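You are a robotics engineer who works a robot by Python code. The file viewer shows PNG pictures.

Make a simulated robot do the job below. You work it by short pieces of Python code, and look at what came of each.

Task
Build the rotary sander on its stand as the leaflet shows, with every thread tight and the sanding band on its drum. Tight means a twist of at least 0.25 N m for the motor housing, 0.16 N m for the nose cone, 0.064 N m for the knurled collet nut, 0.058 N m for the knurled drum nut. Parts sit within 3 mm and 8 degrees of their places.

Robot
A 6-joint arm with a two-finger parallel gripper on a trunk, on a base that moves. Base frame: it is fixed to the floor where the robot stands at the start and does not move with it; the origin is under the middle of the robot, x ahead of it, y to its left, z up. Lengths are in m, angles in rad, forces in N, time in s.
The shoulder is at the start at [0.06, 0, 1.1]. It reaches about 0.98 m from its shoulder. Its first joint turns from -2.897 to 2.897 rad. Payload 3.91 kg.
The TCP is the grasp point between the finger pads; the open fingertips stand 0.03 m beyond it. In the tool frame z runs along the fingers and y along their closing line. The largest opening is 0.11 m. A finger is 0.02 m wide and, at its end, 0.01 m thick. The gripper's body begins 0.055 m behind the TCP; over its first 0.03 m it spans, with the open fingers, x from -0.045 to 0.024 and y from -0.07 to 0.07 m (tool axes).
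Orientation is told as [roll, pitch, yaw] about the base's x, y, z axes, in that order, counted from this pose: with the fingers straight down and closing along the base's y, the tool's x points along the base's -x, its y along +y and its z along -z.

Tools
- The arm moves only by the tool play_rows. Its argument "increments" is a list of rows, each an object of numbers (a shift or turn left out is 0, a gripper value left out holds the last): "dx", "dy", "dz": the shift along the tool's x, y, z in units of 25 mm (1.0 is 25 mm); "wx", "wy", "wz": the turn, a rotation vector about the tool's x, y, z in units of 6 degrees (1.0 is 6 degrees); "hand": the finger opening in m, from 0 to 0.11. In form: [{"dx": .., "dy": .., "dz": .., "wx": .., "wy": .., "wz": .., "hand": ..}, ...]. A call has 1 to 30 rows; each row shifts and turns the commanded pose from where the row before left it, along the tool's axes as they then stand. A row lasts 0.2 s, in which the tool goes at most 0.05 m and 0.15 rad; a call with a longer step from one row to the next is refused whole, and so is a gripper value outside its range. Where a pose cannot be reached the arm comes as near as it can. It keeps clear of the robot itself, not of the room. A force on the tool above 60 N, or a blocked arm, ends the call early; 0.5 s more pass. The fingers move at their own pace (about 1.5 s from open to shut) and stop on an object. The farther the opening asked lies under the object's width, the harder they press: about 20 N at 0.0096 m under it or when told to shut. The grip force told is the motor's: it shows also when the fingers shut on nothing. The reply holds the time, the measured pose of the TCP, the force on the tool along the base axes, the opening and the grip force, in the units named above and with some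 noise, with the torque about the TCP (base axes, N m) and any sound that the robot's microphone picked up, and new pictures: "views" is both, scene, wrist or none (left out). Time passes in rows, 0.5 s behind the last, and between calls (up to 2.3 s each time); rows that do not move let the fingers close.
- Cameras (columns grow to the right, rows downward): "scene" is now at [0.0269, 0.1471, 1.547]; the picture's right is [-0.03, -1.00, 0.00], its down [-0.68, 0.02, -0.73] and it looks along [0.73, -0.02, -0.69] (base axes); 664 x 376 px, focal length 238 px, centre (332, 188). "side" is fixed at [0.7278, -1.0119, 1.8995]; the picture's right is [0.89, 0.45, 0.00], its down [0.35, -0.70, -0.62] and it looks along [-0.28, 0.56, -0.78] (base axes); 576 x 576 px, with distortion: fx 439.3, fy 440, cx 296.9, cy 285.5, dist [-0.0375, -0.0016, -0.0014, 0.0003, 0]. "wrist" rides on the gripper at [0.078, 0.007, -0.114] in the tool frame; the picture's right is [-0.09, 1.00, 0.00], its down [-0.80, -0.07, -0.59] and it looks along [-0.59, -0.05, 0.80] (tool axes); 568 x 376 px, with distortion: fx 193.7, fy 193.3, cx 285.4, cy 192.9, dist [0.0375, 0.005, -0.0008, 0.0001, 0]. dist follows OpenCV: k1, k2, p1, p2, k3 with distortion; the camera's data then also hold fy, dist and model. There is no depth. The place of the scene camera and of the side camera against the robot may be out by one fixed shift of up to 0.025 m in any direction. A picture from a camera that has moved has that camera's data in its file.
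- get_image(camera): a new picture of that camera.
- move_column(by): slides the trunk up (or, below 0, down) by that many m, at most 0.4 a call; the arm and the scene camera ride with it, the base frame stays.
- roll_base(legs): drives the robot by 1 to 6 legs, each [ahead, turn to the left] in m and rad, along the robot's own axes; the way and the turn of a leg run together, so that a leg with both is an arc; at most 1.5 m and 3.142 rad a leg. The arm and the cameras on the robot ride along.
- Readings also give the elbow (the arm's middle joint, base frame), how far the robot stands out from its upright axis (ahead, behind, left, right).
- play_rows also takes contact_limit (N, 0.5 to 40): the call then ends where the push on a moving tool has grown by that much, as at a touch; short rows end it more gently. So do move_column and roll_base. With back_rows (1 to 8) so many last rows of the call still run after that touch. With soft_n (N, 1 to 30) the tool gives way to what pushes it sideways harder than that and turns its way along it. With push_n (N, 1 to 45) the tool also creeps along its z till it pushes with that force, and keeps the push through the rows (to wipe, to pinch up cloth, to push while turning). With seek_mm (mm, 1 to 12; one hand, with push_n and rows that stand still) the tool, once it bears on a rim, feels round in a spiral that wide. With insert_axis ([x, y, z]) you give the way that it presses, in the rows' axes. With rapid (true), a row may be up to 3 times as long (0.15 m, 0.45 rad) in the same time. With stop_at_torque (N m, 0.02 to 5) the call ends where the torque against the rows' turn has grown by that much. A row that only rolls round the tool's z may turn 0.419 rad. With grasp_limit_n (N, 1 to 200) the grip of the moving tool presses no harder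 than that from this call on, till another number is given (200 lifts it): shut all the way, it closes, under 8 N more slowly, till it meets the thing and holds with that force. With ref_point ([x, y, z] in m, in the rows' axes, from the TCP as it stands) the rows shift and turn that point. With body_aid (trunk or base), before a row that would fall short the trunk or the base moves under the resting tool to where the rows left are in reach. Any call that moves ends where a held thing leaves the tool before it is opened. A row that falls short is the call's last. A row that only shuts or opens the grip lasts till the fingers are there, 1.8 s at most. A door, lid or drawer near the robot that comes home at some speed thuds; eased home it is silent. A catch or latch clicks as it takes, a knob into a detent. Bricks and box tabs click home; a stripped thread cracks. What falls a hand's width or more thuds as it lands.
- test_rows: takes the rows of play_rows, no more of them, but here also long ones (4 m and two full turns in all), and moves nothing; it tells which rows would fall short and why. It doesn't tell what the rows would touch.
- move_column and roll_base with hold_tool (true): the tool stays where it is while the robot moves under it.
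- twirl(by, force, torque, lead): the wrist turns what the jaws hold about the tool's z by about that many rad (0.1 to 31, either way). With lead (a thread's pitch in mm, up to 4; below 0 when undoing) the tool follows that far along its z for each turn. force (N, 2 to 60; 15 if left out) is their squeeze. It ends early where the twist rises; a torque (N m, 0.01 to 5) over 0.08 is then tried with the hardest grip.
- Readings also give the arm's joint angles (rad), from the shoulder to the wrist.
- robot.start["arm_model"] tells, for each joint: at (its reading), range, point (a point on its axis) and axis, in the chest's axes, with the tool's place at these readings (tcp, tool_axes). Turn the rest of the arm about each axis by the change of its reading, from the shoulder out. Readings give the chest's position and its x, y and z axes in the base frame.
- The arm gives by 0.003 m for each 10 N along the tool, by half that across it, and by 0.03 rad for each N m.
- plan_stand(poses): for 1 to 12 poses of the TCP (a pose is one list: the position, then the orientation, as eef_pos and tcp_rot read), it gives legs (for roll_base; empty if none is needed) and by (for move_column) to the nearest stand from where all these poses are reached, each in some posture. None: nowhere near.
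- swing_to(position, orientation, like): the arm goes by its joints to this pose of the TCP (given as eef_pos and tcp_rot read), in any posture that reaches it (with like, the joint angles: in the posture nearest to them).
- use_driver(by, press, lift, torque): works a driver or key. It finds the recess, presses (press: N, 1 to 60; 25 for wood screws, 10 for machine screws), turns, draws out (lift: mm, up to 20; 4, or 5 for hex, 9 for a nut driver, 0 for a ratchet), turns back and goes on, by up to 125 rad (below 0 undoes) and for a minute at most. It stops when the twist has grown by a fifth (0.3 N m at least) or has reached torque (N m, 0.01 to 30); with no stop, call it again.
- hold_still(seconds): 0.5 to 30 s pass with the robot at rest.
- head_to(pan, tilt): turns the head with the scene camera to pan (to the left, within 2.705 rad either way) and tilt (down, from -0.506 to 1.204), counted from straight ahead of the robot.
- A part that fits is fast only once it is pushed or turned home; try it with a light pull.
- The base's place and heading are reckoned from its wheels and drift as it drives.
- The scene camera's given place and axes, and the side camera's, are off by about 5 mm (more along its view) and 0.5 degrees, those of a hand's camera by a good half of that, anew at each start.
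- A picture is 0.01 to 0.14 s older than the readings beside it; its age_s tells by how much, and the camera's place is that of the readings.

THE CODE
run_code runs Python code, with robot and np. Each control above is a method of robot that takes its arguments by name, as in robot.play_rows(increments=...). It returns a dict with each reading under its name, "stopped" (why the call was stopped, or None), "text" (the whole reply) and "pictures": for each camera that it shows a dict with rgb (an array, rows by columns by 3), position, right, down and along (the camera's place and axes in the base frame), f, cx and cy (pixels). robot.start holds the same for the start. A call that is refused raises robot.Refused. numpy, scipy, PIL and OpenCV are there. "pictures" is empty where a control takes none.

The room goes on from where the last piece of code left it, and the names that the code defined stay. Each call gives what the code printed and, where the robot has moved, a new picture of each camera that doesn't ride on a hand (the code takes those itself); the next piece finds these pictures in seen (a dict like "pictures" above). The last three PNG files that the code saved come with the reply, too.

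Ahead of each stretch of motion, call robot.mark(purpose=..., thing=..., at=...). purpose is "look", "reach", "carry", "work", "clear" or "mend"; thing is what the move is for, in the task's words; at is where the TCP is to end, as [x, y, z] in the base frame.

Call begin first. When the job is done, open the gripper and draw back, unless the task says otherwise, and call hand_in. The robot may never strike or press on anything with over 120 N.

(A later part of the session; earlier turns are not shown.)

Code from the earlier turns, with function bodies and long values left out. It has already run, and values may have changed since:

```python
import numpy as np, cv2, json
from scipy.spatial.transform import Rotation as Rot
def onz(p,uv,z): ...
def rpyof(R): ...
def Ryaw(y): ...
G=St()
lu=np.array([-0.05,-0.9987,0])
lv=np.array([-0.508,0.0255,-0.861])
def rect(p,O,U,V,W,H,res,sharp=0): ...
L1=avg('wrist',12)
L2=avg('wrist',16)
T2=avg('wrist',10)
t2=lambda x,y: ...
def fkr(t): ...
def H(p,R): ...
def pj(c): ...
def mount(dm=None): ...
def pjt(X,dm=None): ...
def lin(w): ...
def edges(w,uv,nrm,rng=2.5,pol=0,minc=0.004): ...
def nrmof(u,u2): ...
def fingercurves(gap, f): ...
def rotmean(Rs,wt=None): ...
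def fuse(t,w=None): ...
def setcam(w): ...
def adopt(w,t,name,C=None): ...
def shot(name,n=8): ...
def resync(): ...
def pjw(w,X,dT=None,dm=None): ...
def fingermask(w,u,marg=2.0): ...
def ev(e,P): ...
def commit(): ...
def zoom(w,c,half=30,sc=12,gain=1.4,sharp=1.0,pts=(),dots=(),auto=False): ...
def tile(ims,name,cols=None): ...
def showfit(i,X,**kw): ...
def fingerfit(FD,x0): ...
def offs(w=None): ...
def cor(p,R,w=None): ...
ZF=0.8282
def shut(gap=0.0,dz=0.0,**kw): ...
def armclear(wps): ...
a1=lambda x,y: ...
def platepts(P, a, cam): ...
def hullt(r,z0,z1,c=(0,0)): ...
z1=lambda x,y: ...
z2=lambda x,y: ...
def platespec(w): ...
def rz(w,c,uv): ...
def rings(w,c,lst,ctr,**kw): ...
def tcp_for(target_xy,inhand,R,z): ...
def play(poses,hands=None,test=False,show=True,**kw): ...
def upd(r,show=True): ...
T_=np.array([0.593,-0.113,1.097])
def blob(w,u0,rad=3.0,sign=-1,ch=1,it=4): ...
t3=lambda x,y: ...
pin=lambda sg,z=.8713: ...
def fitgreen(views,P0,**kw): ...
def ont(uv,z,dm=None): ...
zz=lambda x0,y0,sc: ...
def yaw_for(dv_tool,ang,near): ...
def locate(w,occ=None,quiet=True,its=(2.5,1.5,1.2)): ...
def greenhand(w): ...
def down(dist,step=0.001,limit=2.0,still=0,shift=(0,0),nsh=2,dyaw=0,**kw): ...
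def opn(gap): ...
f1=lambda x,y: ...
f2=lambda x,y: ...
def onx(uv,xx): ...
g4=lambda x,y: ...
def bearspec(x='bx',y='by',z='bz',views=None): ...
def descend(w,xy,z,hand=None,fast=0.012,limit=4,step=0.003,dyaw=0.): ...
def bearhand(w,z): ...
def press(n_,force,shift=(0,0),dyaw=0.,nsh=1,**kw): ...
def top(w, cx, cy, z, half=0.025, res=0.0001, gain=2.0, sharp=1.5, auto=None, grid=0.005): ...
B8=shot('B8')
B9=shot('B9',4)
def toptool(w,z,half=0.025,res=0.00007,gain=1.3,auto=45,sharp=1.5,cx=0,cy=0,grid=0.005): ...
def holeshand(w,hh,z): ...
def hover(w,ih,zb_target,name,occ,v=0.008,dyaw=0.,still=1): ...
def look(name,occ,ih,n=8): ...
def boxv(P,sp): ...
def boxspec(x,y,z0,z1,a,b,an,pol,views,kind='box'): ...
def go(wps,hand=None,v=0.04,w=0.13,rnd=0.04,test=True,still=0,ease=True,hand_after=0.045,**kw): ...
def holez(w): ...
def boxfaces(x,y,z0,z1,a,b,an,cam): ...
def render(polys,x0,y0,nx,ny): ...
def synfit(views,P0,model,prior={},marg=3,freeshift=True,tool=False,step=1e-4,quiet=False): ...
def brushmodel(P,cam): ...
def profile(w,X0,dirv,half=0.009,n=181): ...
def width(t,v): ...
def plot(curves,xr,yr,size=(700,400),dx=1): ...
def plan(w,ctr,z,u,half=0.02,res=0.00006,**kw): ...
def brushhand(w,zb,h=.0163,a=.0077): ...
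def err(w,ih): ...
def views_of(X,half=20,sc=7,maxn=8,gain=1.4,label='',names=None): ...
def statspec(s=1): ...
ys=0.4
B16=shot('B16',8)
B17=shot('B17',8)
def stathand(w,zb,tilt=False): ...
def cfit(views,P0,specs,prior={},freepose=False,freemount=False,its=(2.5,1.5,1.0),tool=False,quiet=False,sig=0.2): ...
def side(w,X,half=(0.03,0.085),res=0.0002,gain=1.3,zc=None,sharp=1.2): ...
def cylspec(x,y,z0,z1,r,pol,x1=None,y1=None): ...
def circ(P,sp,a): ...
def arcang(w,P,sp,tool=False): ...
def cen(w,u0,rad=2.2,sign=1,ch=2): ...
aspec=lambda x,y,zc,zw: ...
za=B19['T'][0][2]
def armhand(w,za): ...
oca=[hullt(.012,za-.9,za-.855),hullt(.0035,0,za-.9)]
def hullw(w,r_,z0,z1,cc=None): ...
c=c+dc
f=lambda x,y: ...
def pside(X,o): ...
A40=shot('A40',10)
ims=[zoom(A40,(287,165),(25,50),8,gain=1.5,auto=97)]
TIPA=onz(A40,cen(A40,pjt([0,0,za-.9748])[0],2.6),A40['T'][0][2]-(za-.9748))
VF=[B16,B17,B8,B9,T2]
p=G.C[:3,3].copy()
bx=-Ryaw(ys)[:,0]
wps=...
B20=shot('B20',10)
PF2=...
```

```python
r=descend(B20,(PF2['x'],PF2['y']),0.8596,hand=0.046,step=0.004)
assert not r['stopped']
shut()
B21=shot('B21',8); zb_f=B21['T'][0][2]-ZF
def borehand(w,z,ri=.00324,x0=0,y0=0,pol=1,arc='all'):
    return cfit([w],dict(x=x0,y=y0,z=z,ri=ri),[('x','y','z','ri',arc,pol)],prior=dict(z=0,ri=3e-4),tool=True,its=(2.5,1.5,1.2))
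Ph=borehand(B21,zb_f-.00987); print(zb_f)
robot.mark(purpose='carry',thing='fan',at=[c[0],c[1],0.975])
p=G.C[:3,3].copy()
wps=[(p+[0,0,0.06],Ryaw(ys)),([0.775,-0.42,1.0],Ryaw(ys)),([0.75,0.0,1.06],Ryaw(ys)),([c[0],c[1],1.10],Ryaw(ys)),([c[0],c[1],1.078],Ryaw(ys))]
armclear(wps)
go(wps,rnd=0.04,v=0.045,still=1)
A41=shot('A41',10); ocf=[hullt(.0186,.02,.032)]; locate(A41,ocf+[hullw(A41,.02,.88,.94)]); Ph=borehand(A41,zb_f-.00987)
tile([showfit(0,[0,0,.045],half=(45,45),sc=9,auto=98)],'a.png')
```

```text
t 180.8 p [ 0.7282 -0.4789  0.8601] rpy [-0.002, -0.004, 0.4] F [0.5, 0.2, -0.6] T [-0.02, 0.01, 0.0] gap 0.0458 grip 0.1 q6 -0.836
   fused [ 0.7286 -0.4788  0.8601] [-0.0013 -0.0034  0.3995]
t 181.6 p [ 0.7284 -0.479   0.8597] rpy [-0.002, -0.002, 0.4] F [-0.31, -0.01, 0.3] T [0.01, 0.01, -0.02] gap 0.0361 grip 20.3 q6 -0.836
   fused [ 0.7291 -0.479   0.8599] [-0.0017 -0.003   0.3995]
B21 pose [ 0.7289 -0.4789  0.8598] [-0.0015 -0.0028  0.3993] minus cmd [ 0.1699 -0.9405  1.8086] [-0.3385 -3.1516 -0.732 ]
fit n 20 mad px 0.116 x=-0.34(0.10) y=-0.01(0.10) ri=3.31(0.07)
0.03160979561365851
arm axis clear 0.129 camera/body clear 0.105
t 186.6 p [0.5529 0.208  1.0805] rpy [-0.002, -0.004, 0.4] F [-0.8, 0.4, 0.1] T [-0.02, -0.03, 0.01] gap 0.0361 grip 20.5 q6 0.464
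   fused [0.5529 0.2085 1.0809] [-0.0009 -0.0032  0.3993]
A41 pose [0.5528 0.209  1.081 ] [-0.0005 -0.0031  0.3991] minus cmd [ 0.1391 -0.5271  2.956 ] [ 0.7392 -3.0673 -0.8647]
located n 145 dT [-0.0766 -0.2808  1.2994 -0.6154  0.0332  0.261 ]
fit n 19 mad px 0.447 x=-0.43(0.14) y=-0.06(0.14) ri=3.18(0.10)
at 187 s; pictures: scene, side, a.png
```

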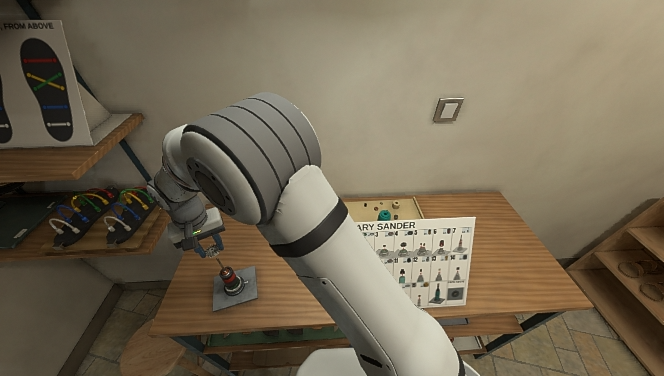

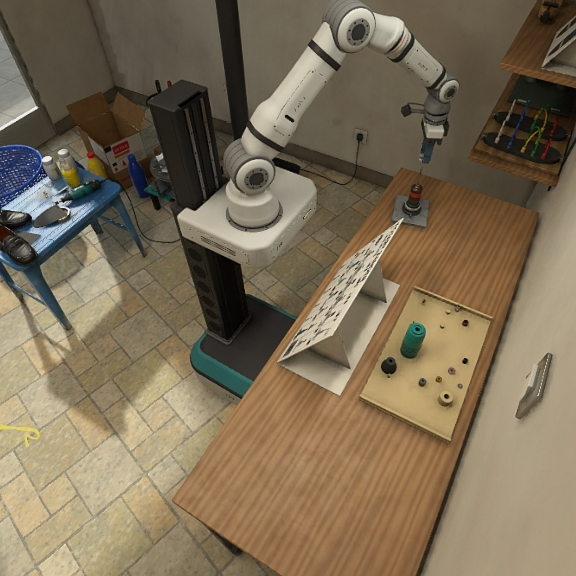

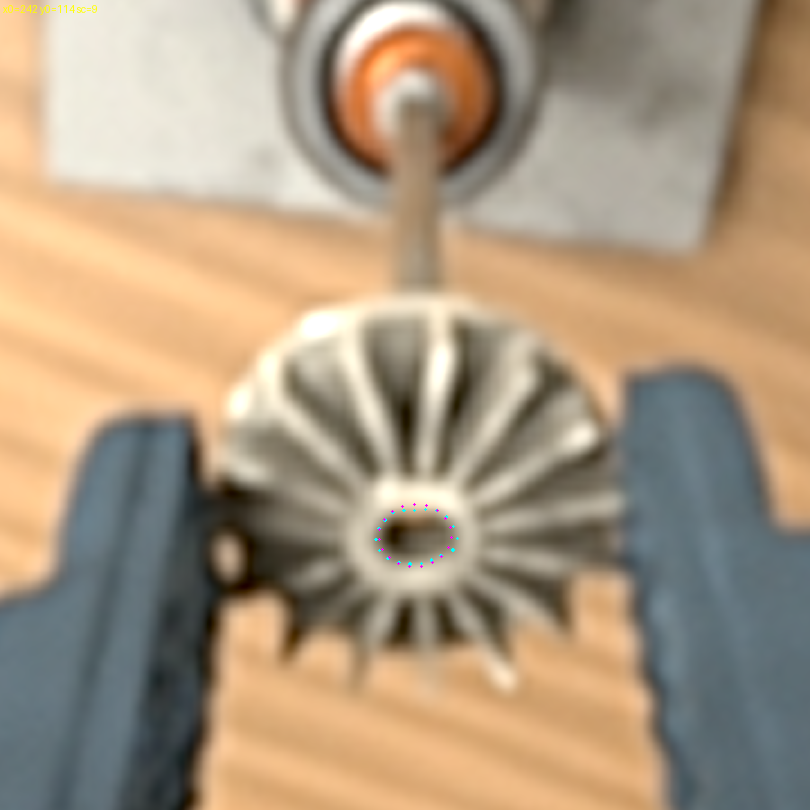

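```python
def shaftlat(w,z0,z1,r_=.003,x0=None,pol=0):
    ey=w['T'][1][:,1]; P0=dict(s=0.,r=r_,s1=0.); cx,cy=(c+G.tgt) if x0 is None else x0
    P=cfit([w],P0,[cylspec(f'{cx}+s*{ey[0]}',f'{cy}+s*{ey[1]}',z0,z1,'r',pol)],prior=dict(s1=0,r=3e-4),its=(2,1.2)); return P['s']
G.tgt=np.array([-0.0005,-0.0002]); ih=[-0.0004,0.0,zb_f]
s=shaftlat(A41,.975,1.005)
A42,e,zb=hover(A41,ih,1.0175,'A42',ocf+[hullw(A41,.022,.88,.94)],v=0.012,still=2)
s=shaftlat(A42,.955,.975)
tile([showfit(0,[c[0],c[1],.99],half=(40,40),sc=9,auto=98)],'a.png')
```

```text
fit n 13 mad px 0.188 s=0.02(0.12) r=2.90(0.11)
t 187.8 p [0.5521 0.2105 1.0479] rpy [-0.002, -0.004, 0.4] F [0.23, 0.04, 0.05] T [-0.02, 0.04, -0.02] gap 0.0361 grip 20.5 q6 0.466
   fused [0.5526 0.2103 1.0477] [-0.0007 -0.003   0.3993]
A42 pose [0.5522 0.2106 1.0477] [-0.001  -0.0029  0.3992] minus cmd [0.5533 0.6165 2.8034] [ 0.2446 -3.0703 -0.8341]
located n 145 dT [ 0.1013 -0.4001  0.5377 -0.7781 -0.3323  0.1807]
err [0.6038 1.0035] 1.0165857436358252
fit n 12 mad px 0.318 s=-0.42(0.14) r=2.87(0.13)
at 188 s; pictures: scene, side, a.png
```

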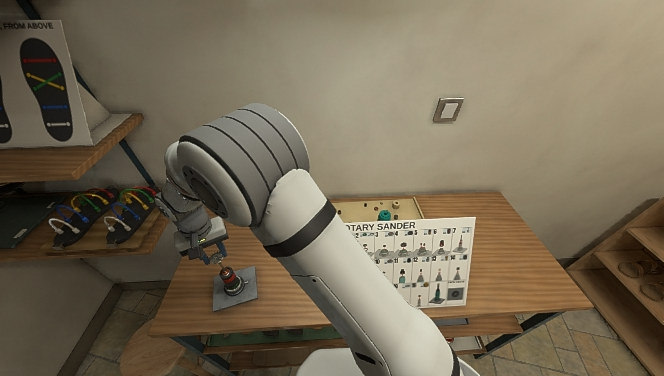

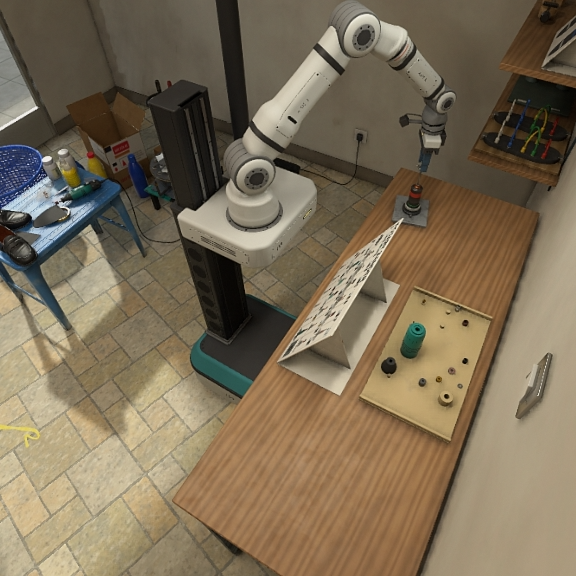

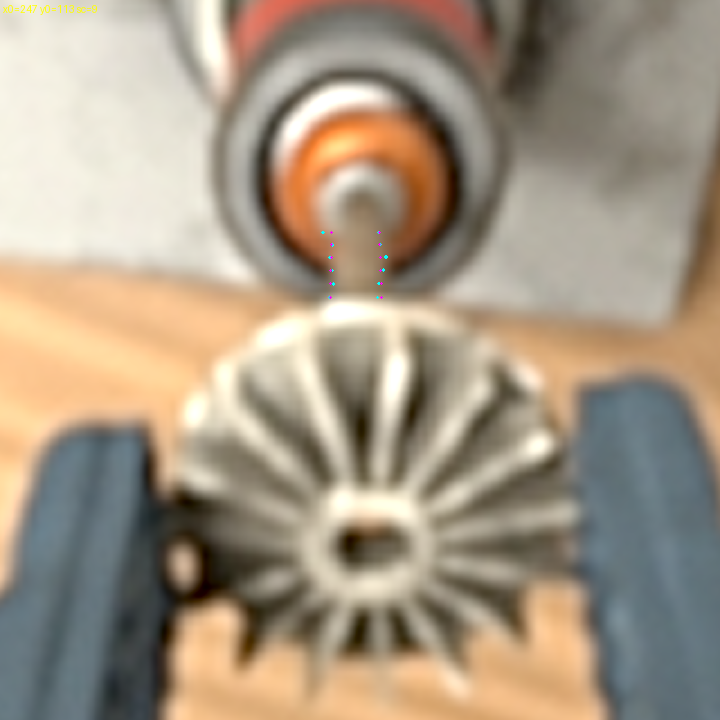

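```python
def insert(dist,e,step=0.001,limit=2.5,gain=0.8,pre=1,dyaw=0.):
    n=int(np.ceil(dist/step-1e-9)); p=G.C[:3,3]-np.r_[np.array(e)*gain,0]; R=Rot.from_euler('z',dyaw).as_matrix()@G.C[:3,:3]
    return play([(p,R)]*pre+[(p-[0,0,dist*(i+1)/n],R) for i in range(n)],contact_limit=limit)
r=insert(0.016,e)
A43,e,zb=look('A43',ocf+[hullw(A42,.022,.88,.94)],ih)
tile([zoom(A43,(287,160),(40,40),9,gain=1.5,auto=98)],'a.png')
```

```text
t 191.4 p [0.5529 0.209  1.0303] rpy [-0.002, -0.002, 0.4] F [0.2, 0.7, 0.3] T [0.0, 0.0, 0.0] gap 0.0361 grip 19.9 q6 0.466
   fused [0.5528 0.2096 1.0314] [-0.0005 -0.0027  0.3993]
A43 pose [0.5525 0.2096 1.0312] [-0.0007 -0.0028  0.3988] minus cmd [1.3296 0.4845 2.316 ] [ 0.4262 -2.8496 -1.2227]
located n 138 dT [-0.4203 -0.2881  1.1793 -0.4075  0.2406 -0.1217]
err [0.3504 0.1979] bottom z 1.0007
at 191 s; pictures: scene, side, a.png
```

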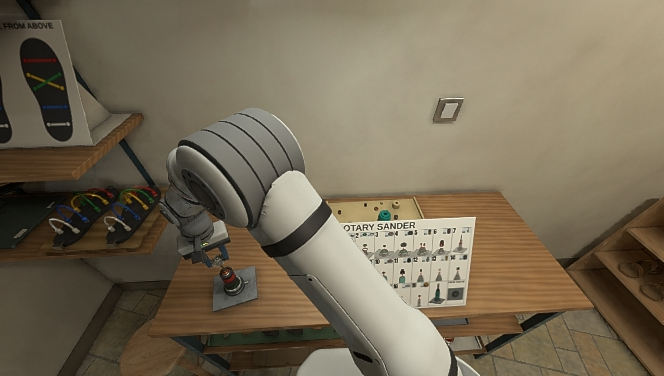

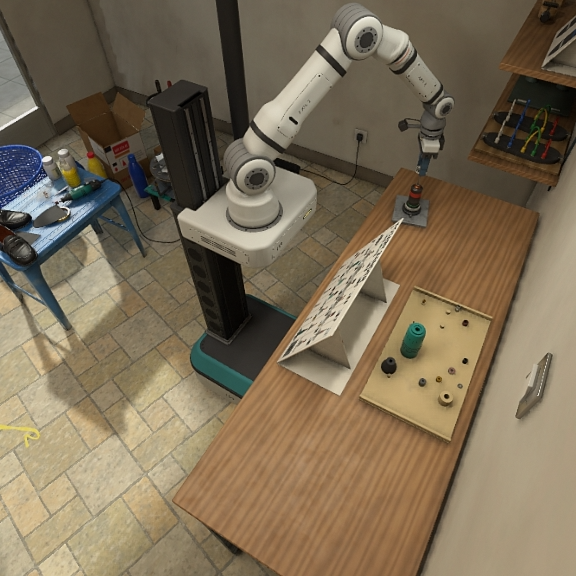

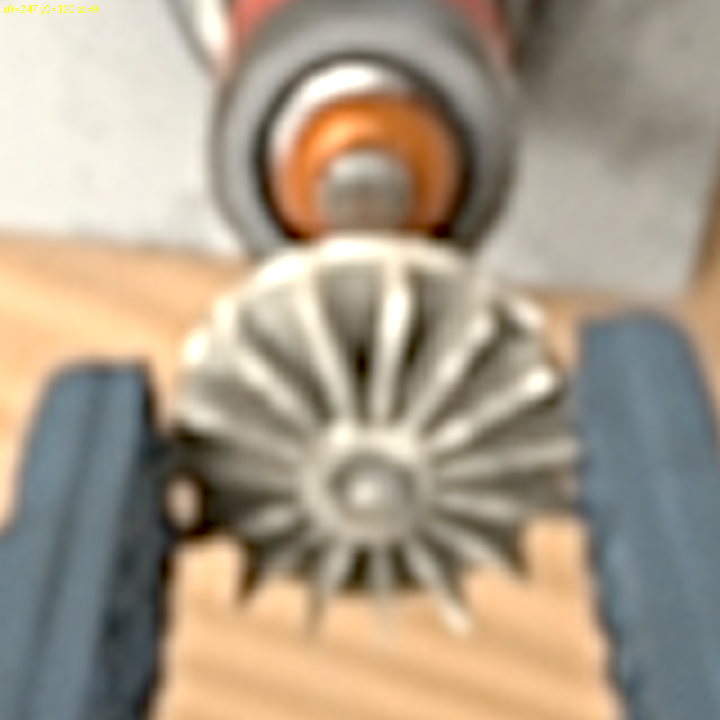

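```python
import inspect
robot.mark(purpose="carry", thing="fan", at=[0.5525,0.2096,0.975])
r=down(0.048,step=0.004,limit=3.0)
if not r['stopped']:
    r=down(0.012,step=0.0015,limit=3.0)
w=shot('A44'); 
from PIL import Image
Image.fromarray(np.clip(w['rgb'],0,255).astype(np.uint8)).resize((1136,752),Image.LANCZOS).save('a44.png')
```

```text
t 194.2 p [0.5503 0.208  0.9817] rpy [-0.002, -0.004, 0.4] F [-0.2, 0.6, 0.2] T [0.0, -0.01, 0.01] gap 0.0361 grip 19.6 q6 0.466
   fused [0.552  0.2082 0.9829] [-0.0013 -0.0033  0.3992]
t 196.0 p [0.5514 0.208  0.9774] rpy [-0.002, -0.002, 0.4] F [0.6, 0.4, 1.6] T [-0.04, -0.02, -0.03] gap 0.0361 grip 19.3 q6 0.468
   >> stopped in row 7: the force on the tool changed by as much as was asked; the commanded pose now lies on the row's line, as far along as the tool got
   fused [0.5518 0.2086 0.9773] [-0.0018 -0.0015  0.3992]
A44 pose [0.5516 0.209  0.9772] [-0.0016 -0.0016  0.3989] minus cmd [ 0.4992 -0.1938  1.9556] [-0.8335 -2.1141 -1.0975]
at 196 s; pictures: scene, side, a44.png
```

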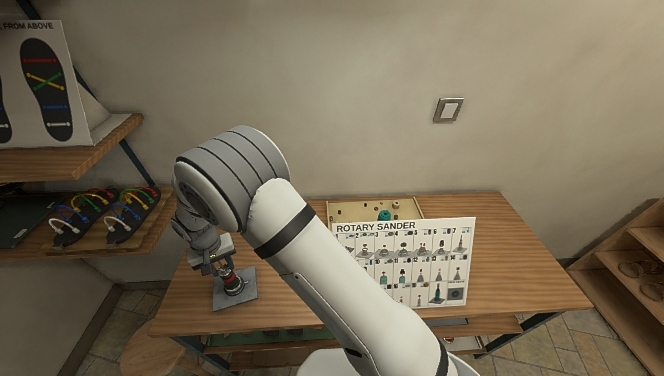

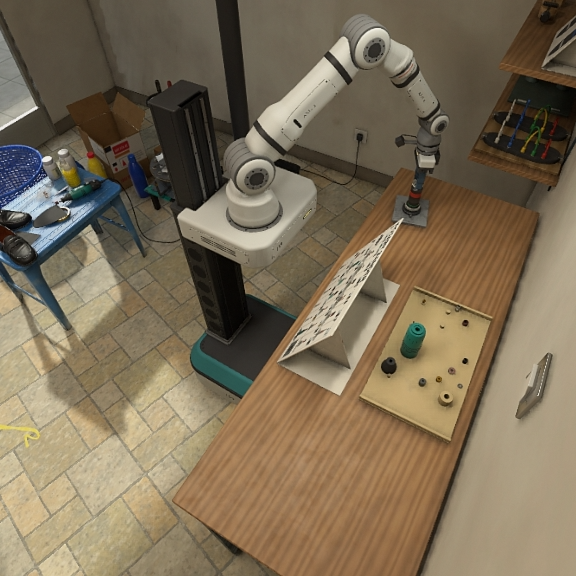

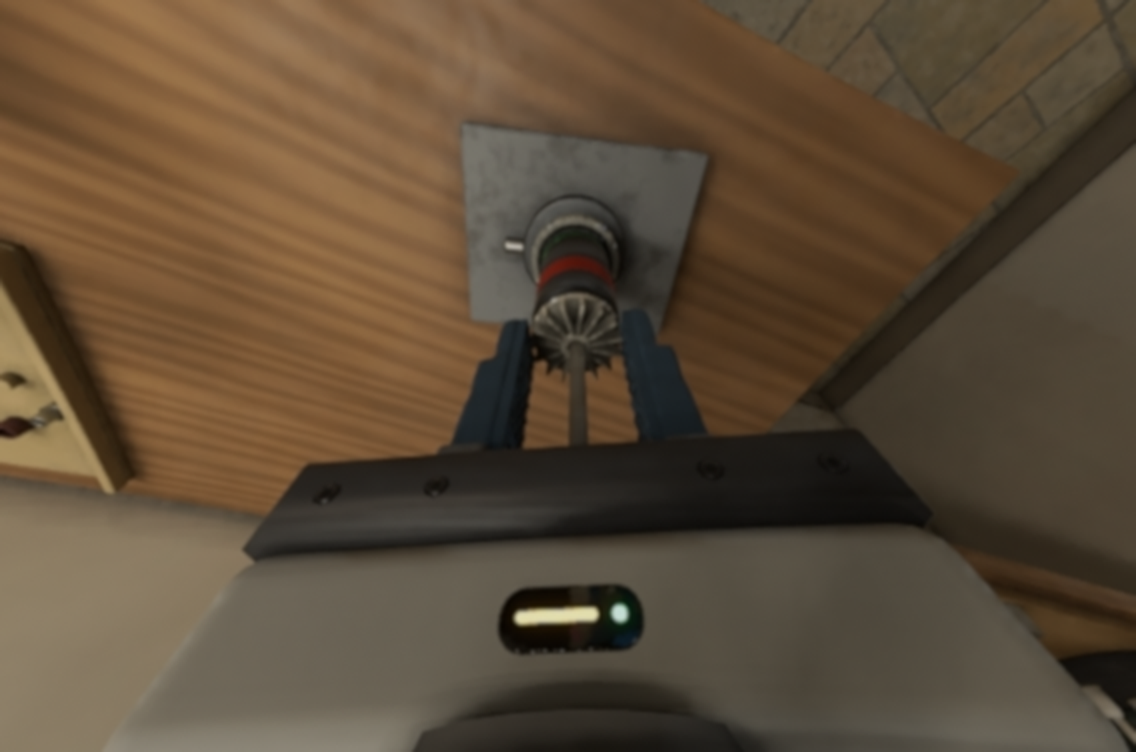

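```python
locate(w,ocf); print(err(w,ih))
tile([zoom(w,(288,150),50,8)],'z.png',1)
```

```text
located n 122 dT [ 0.2104  0.2608  0.3919  0.2807  0.0091 -0.2187]
(array([0.0001, 0.0001]), np.float64(0.9459757302442495))
at 196 s; pictures: z.png
```

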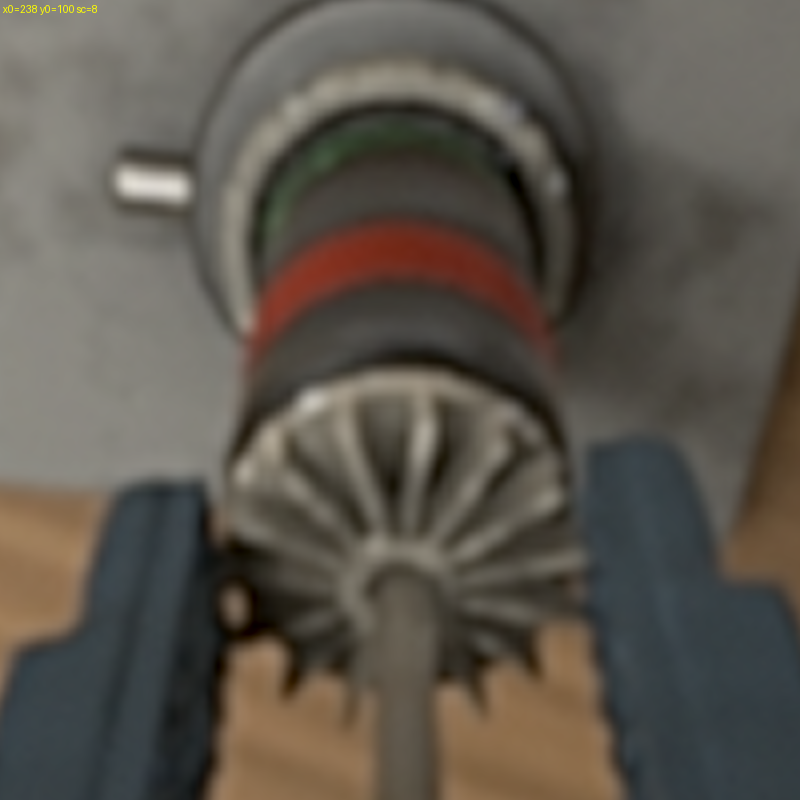

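```python
robot.mark(purpose="work", thing="fan", at=[0.5520,0.2092,0.975])
r=press(5,8)
w=shot('A45'); locate(w,ocf); print(err(w,ih))
tile([zoom(G.shots['A44'],(288,150),50,6),zoom(w,(288,150),50,6)],'z.png',2)
```

```text
t 197.3 p [0.5517 0.2076 0.9774] rpy [0.0, -0.004, 0.4] F [-0.3, -0.36, 6.52] T [0.06, 0.02, 0.02] gap 0.0361 grip 19.7 q6 0.464
   fused [0.5523 0.2082 0.9772] [ 0.0006 -0.0037  0.3994]
A45 pose [0.552  0.2084 0.9771] [ 0.0004 -0.0036  0.3995] minus cmd [ 0.8782 -0.7693  1.9184] [ 1.7368 -3.1548 -0.507 ]
located n 122 dT [ 0.0973  0.2923  0.3783  0.3605  0.1203 -0.3752]
(array([ 0.0004, -0.0004]), np.float64(0.9458708514651419))
at 197 s; pictures: scene, side, z.png
```

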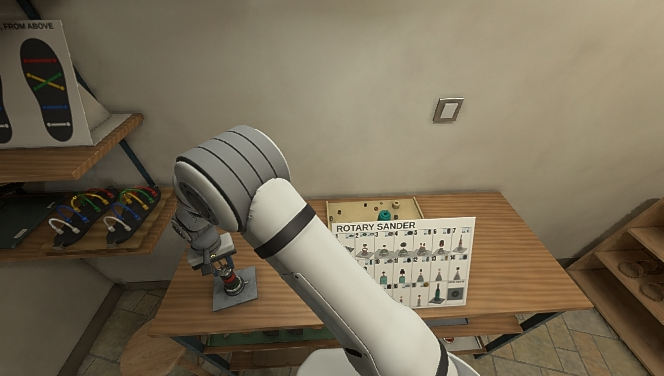

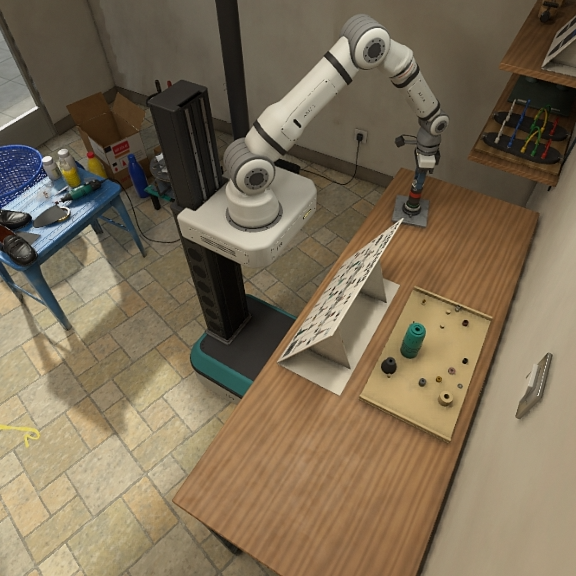

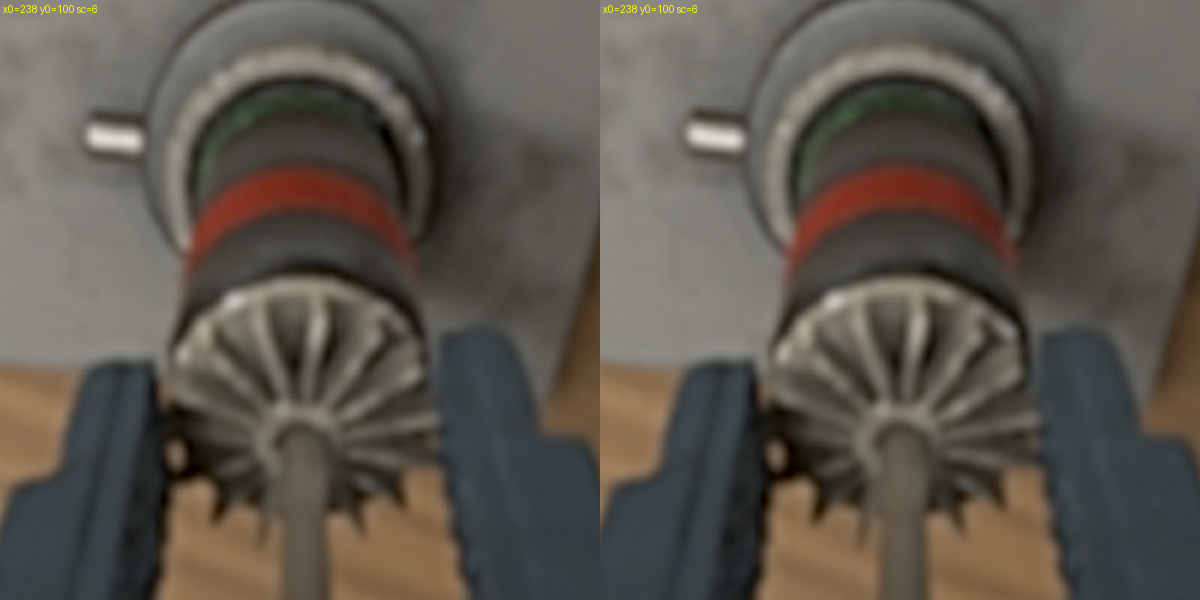

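```python
Xh=np.array([0.7215,-0.3385,0.885])
for k,v in G.shots.items():
    if k[0] in 'TB':
        u=pjw(v,Xh)[0]; print(k, v['T'][0], round(rpyof(v['T'][1])[2],2), u, round(np.linalg.norm(v['position']-Xh),3))
```

```text
T1 [ 0.7659 -0.42    1.0705] -0.0 [346.669   73.0881] 0.308
T2 [ 0.7856 -0.2798  1.0093] -0.0 [222.9275  70.496 ] 0.244
T3 [ 0.8112 -0.2539  0.8995] -0.0 [95.5085 32.0995] 0.155
T4 [ 0.8096 -0.258   0.8579] -0.0 [ 5.3672 25.7857] 0.121
T5 [ 0.8097 -0.2575  0.8594] -0.0 [ 9.6887 26.0375] 0.122
B1 [ 0.7484 -0.1666  0.8894] -0.0 [ 14.0151 170.5845] 0.217
B2 [ 0.7489 -0.1665  0.8715] 0.0 [-33.2656 187.9773] 0.207
B3 [ 0.7493 -0.1668  0.8742] -0.04 [ -5.5924 192.5912] 0.212
B4 [ 0.7503 -0.167   0.8599] -0.05 [-43.3036 207.1242] 0.206
B5 [ 0.8786 -0.1588  0.8889] 1.51 [  94042.0859 -119136.5002] 0.213
B6 [ 0.8821 -0.1548  0.8614] 1.52 [-70196769.4196  80677531.8618] 0.204
B7 [ 0.8818 -0.1544  0.8592] 1.52 [-13812167.5707  15799792.7669] 0.203
B8 [ 0.7909 -0.3392  0.8879] 0.1 [292.2241  69.9415] 0.115
B9 [ 0.7909 -0.3357  0.8604] 0.1 [284.8637  76.9178] 0.087
B10 [ 0.6715 -0.225   0.8813] 1.11 [56.3388 62.4436] 0.147
B11 [ 0.6718 -0.2251  0.8836] 1.1 [60.6889 62.9658] 0.148
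B12 [ 0.6727 -0.2245  0.8816] 2.68 [502.7023 -51.0171] 0.132
B13 [ 0.6731 -0.2256  0.8681] 2.68 [541.089 -69.788] 0.121
B14 [ 0.8565 -0.5129  0.8842] 1.89 [358.6108 315.7737] 0.314
B15 [ 0.8584 -0.514   0.8689] 1.81 [378.2577 327.956 ] 0.309
B16 [ 0.7915 -0.4672  0.9338] 0.4 [469.0397 123.1269] 0.223
B17 [ 0.791  -0.4654  0.8876] 0.4 [529.3875 146.6887] 0.19
B18 [ 0.8483 -0.4401  1.0136] 0.4 [435.2108  26.1385] 0.277
B19 [ 0.8492 -0.4401  0.9606] 0.4 [484.4728  16.567 ] 0.233
B20 [ 0.7281 -0.4786  0.8836] 0.4 [460.7858 226.8145] 0.21
B21 [ 0.7289 -0.4789  0.8598] 0.4 [489.3099 252.4345] 0.198
at 197 s; pictures: none, as the robot has not moved
```

```python
ims=[side(G.shots[k],Xh,half=(0.035,0.07),res=0.0002,gain=1.6) for k in ['T1','T2','B1','B10','B16','B17','B20','B14']]
tile(ims,'h.png',4)
tile([zoom(G.shots[k],pjw(G.shots[k],[Xh[0],Xh[1],0.925])[0],35,8) for k in ['T1','T2','B18']],'h2.png',3)
```

```text
at 197 s; pictures: h.png, h2.png
```

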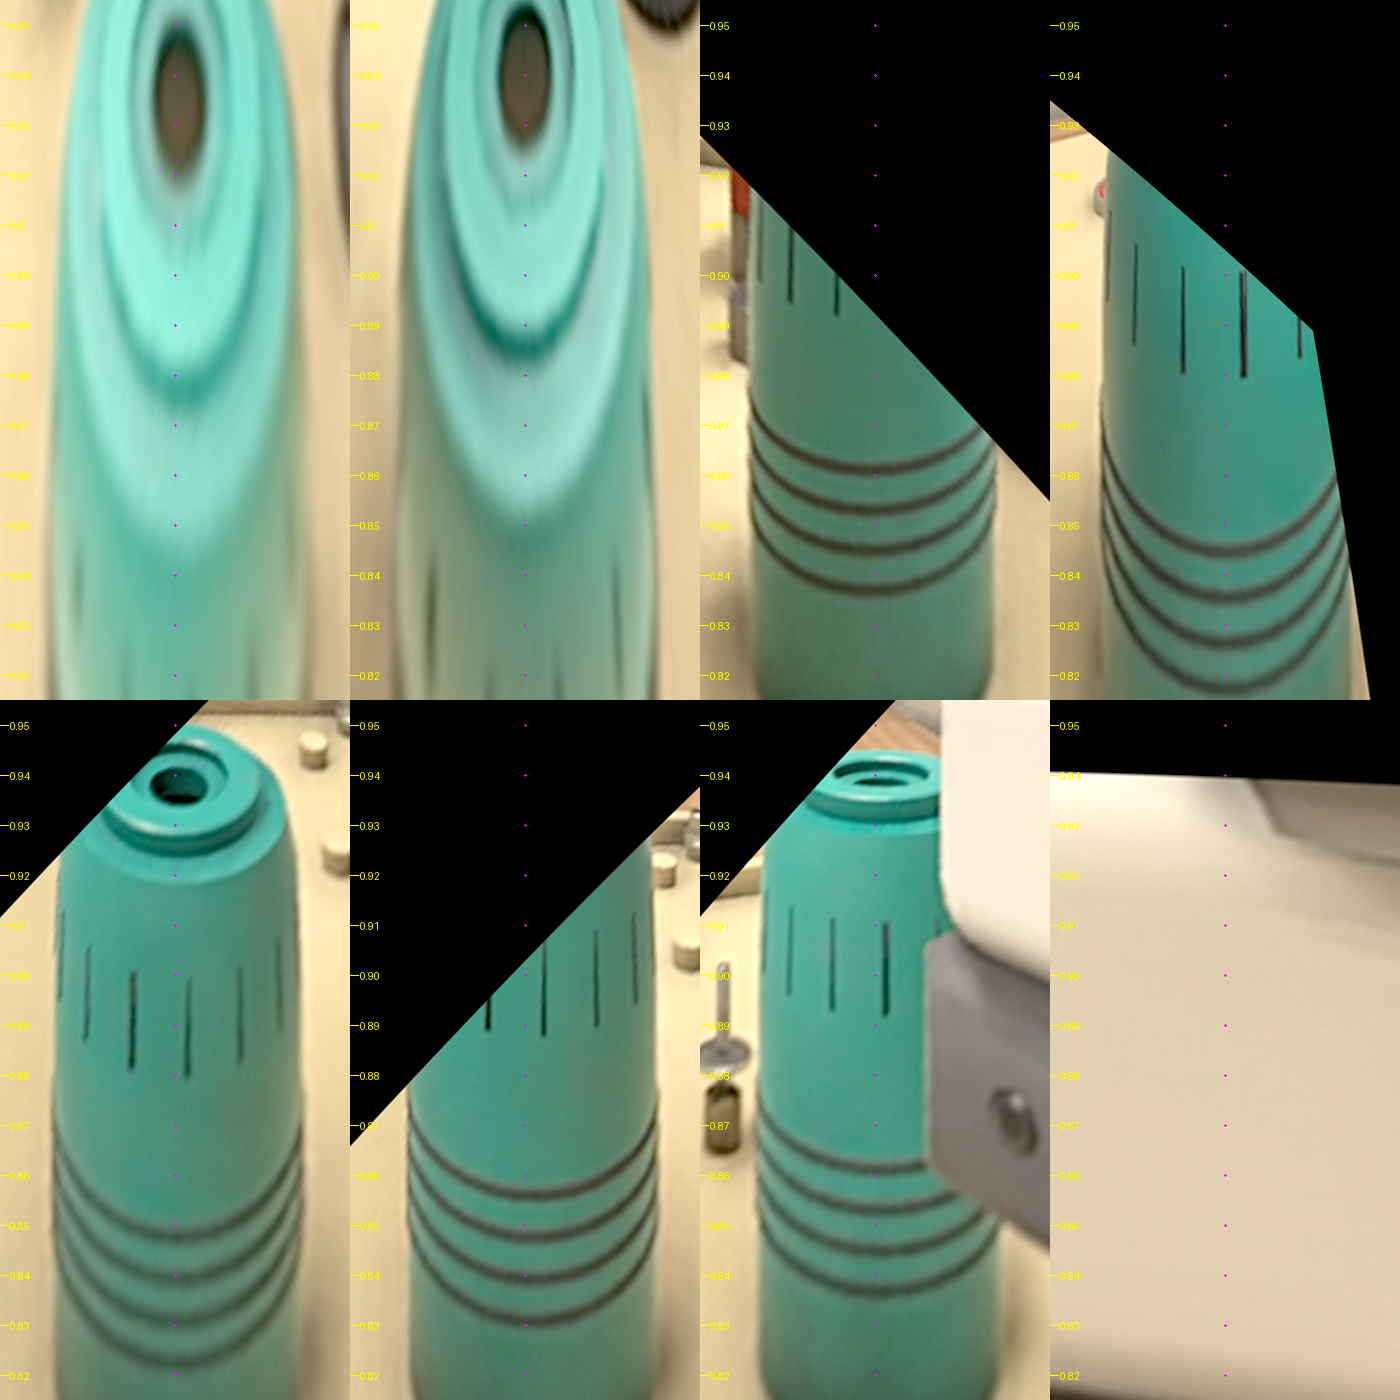

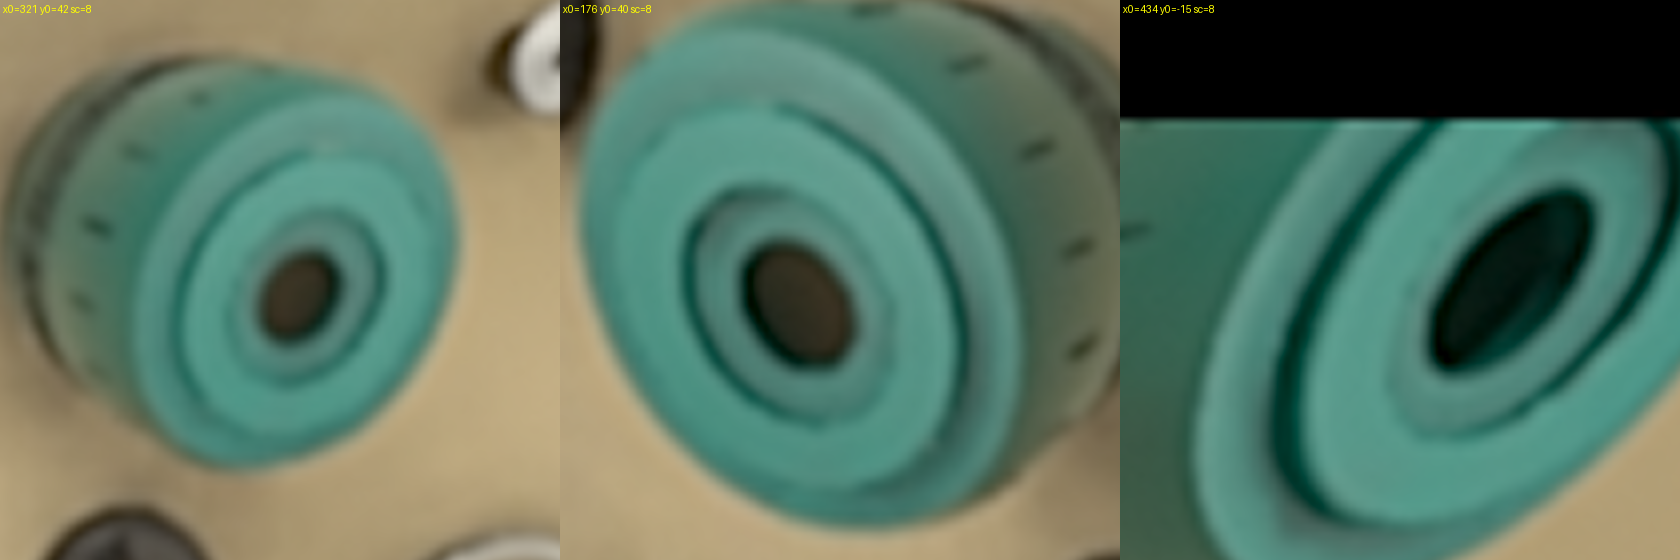

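```python
print(T_,lu,lv, type(L1), L1.keys() if isinstance(L1,dict) else '')
import os; print([f for f in os.listdir('.') if f.endswith('.png')][:200])
```

```text
[ 0.593 -0.113  1.097] [-0.05   -0.9987  0.    ] [-0.508   0.0255 -0.861 ] <class 'dict'> dict_keys(['position', 'right', 'down', 'along', 'f', 'cx', 'cy', 'fy', 'dist', 'model', 'age_s', 'rgb', 'rgbf', 'tool'])
['a.png', 'c.png', 'h.png', 'h2.png', 'z.png', 'a44.png', 'b.png']
at 197 s; pictures: none, as the robot has not moved
```

```python
for n,L in (('l1',L1),('l2',L2)):
    Image.fromarray(rect(L,np.array(T_)-0.01*np.array(lu),np.array(lu),np.array(lv),0.45,0.32,0.0003,1.2)).save(n+'.png')
```

```text
at 197 s; pictures: l1.png, l2.png
```

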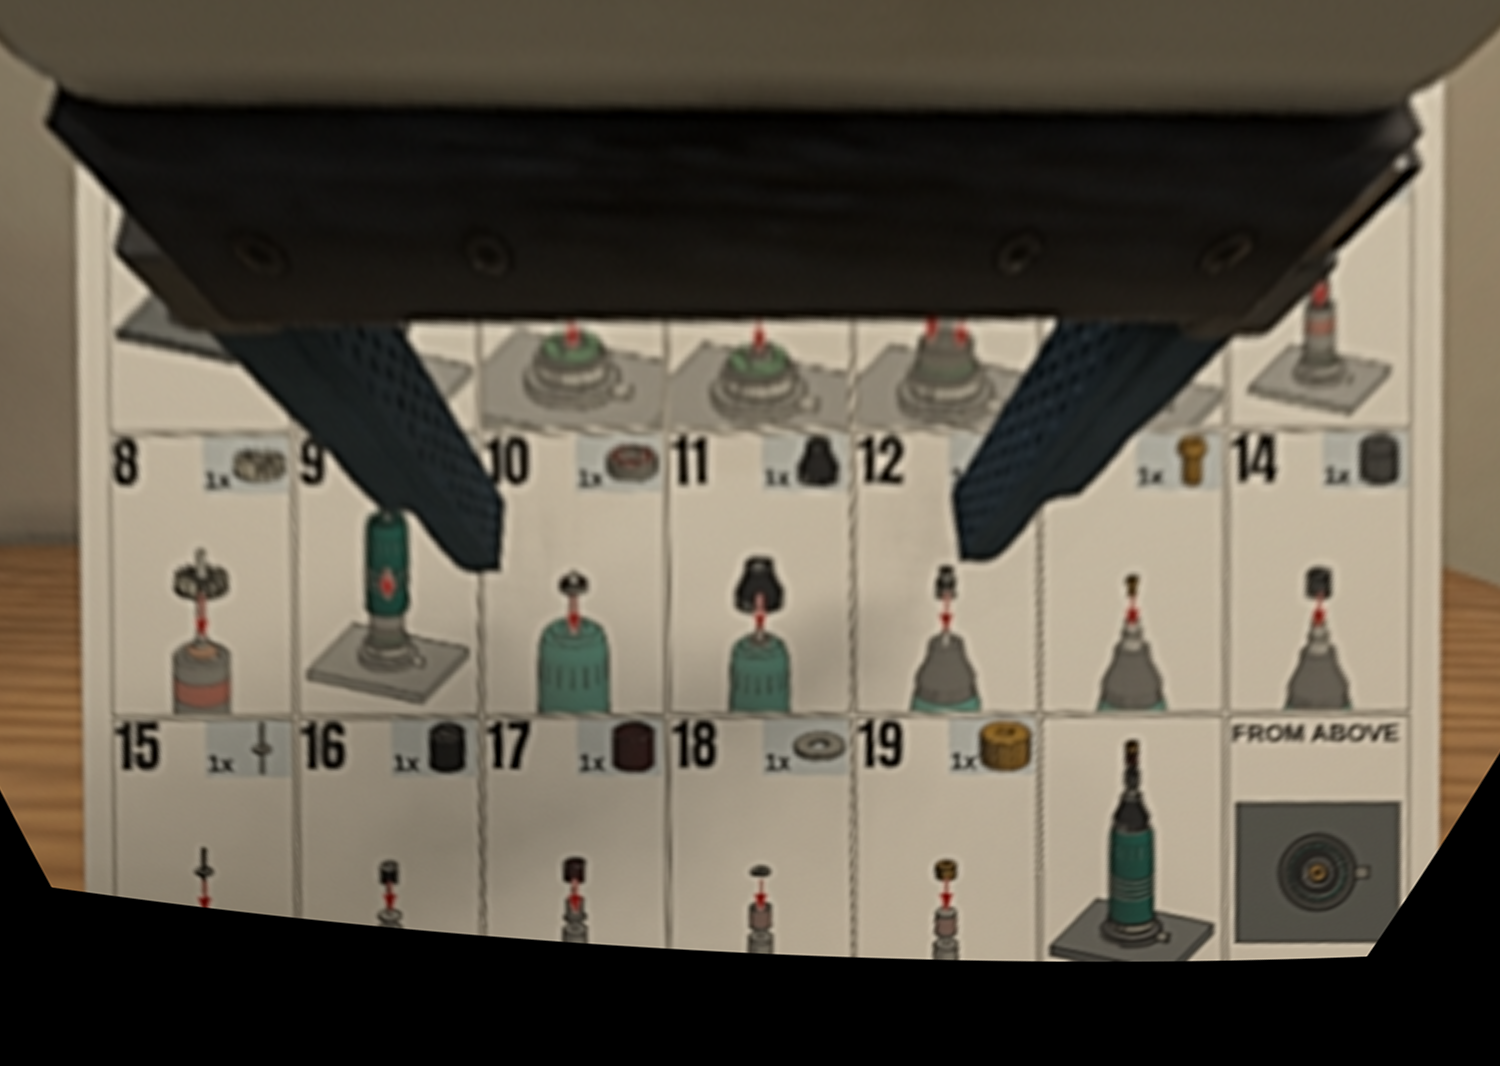

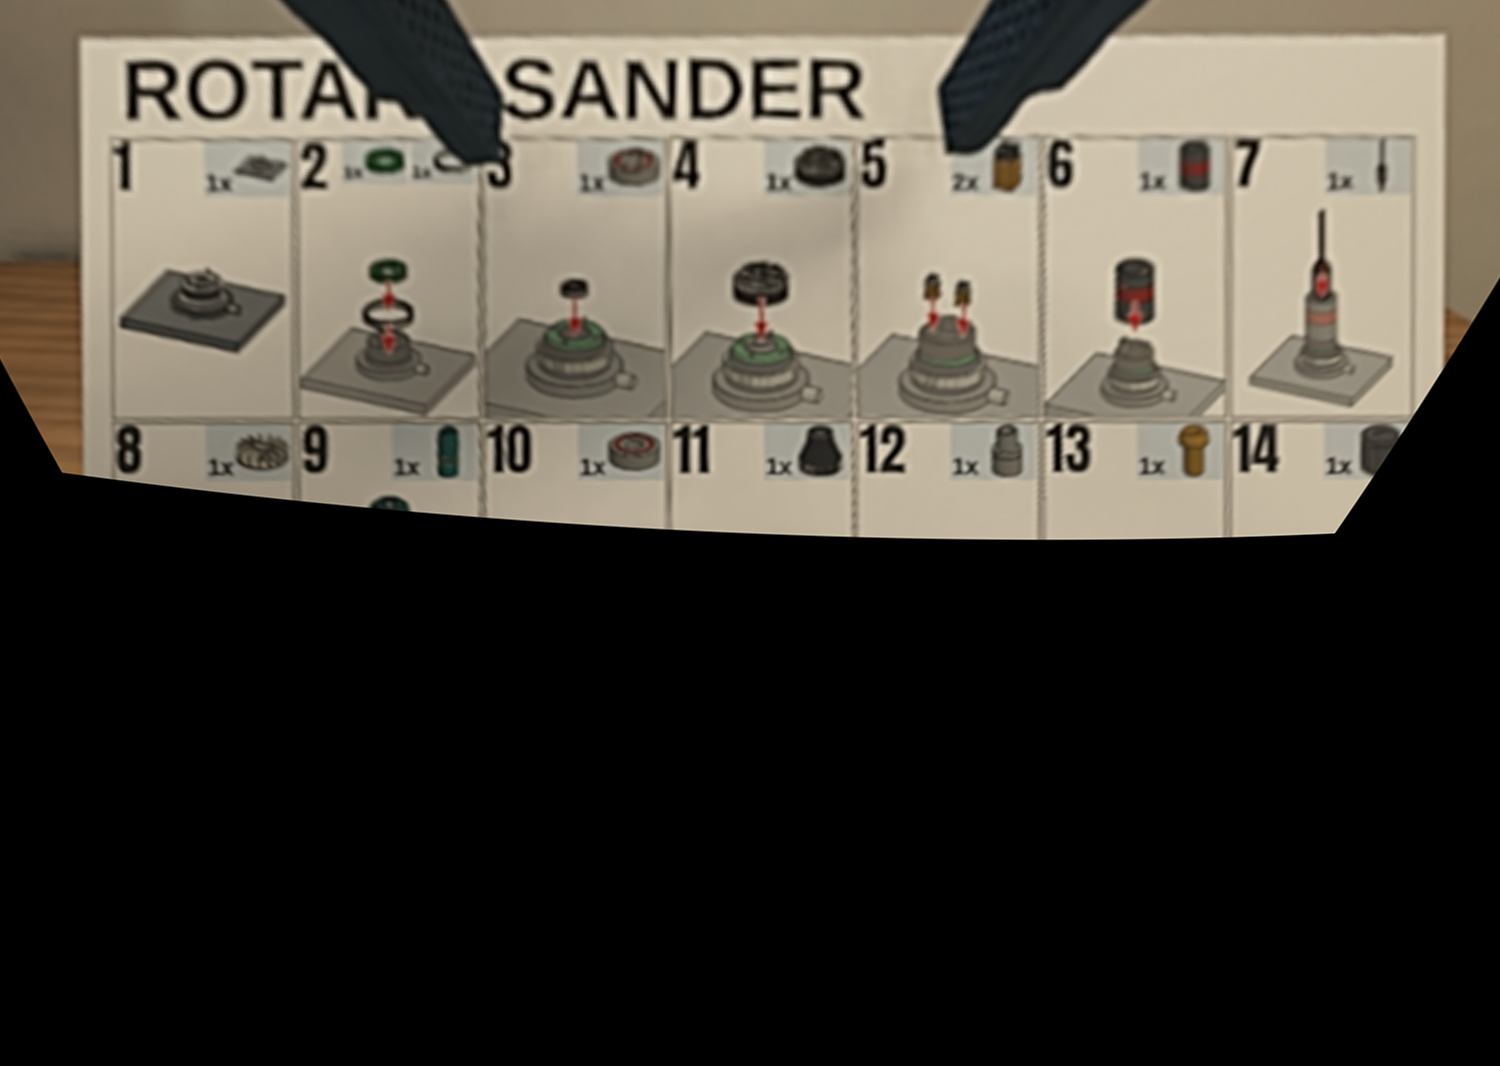

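```python
S=G.shots; TEAL=np.array([1,-0.55,-0.35])   # going outward from teal to wood: red rises
vs=[S[k] for k in ['T1','T2','B16','B17','B20','B1','B10','B18']]
tv=[S['T1'],S['T2'],S['B16'],S['B18']]; sv=[S[k] for k in ['B16','B17','B1','B10']]
P0=dict(x=.7215,y=-.3385,r0=.0243,r1=.0243,r2=.0238,r3=.023,rb=.0052,zb=.937,rp=.0098,zp=.9395)
specs=[cylspec('x','y',.835,.85,'r0',TEAL)[:6]+(sv,)+cylspec('x','y',.835,.85,'r0',TEAL)[7:],
       cylspec('x','y',.88,.895,'r1',TEAL)[:6]+(sv,)+cylspec('x','y',.88,.895,'r1',TEAL)[7:],
       cylspec('x','y',.905,.912,'r2',TEAL)[:6]+(sv,)+cylspec('x','y',.905,.912,'r2',TEAL)[7:],
       cylspec('x','y',.918,.924,'r3',TEAL)[:6]+(sv,)+cylspec('x','y',.918,.924,'r3',TEAL)[7:],
       ('x','y','zb','rb','all',[0,1,1],tv)]
P=cfit(vs,P0,specs,prior=dict(rp=0,zp=0),freepose=True,its=(3,2,1.5))
tile([showfit(i,[P['x'],P['y'],.90],half=(75,75),sc=4) for i in (1,2,3,5,6,7)],'z.png',3)
```

```text
fit n 418 mad px 0.149 x=722.15(0.19) y=-339.60(0.20) r0=24.15(0.05) r1=24.44(0.05) r2=24.25(0.05) r3=23.79(0.06) rb=5.85(0.03) zb=938.28(0.41)
at 197 s; pictures: z.png
```

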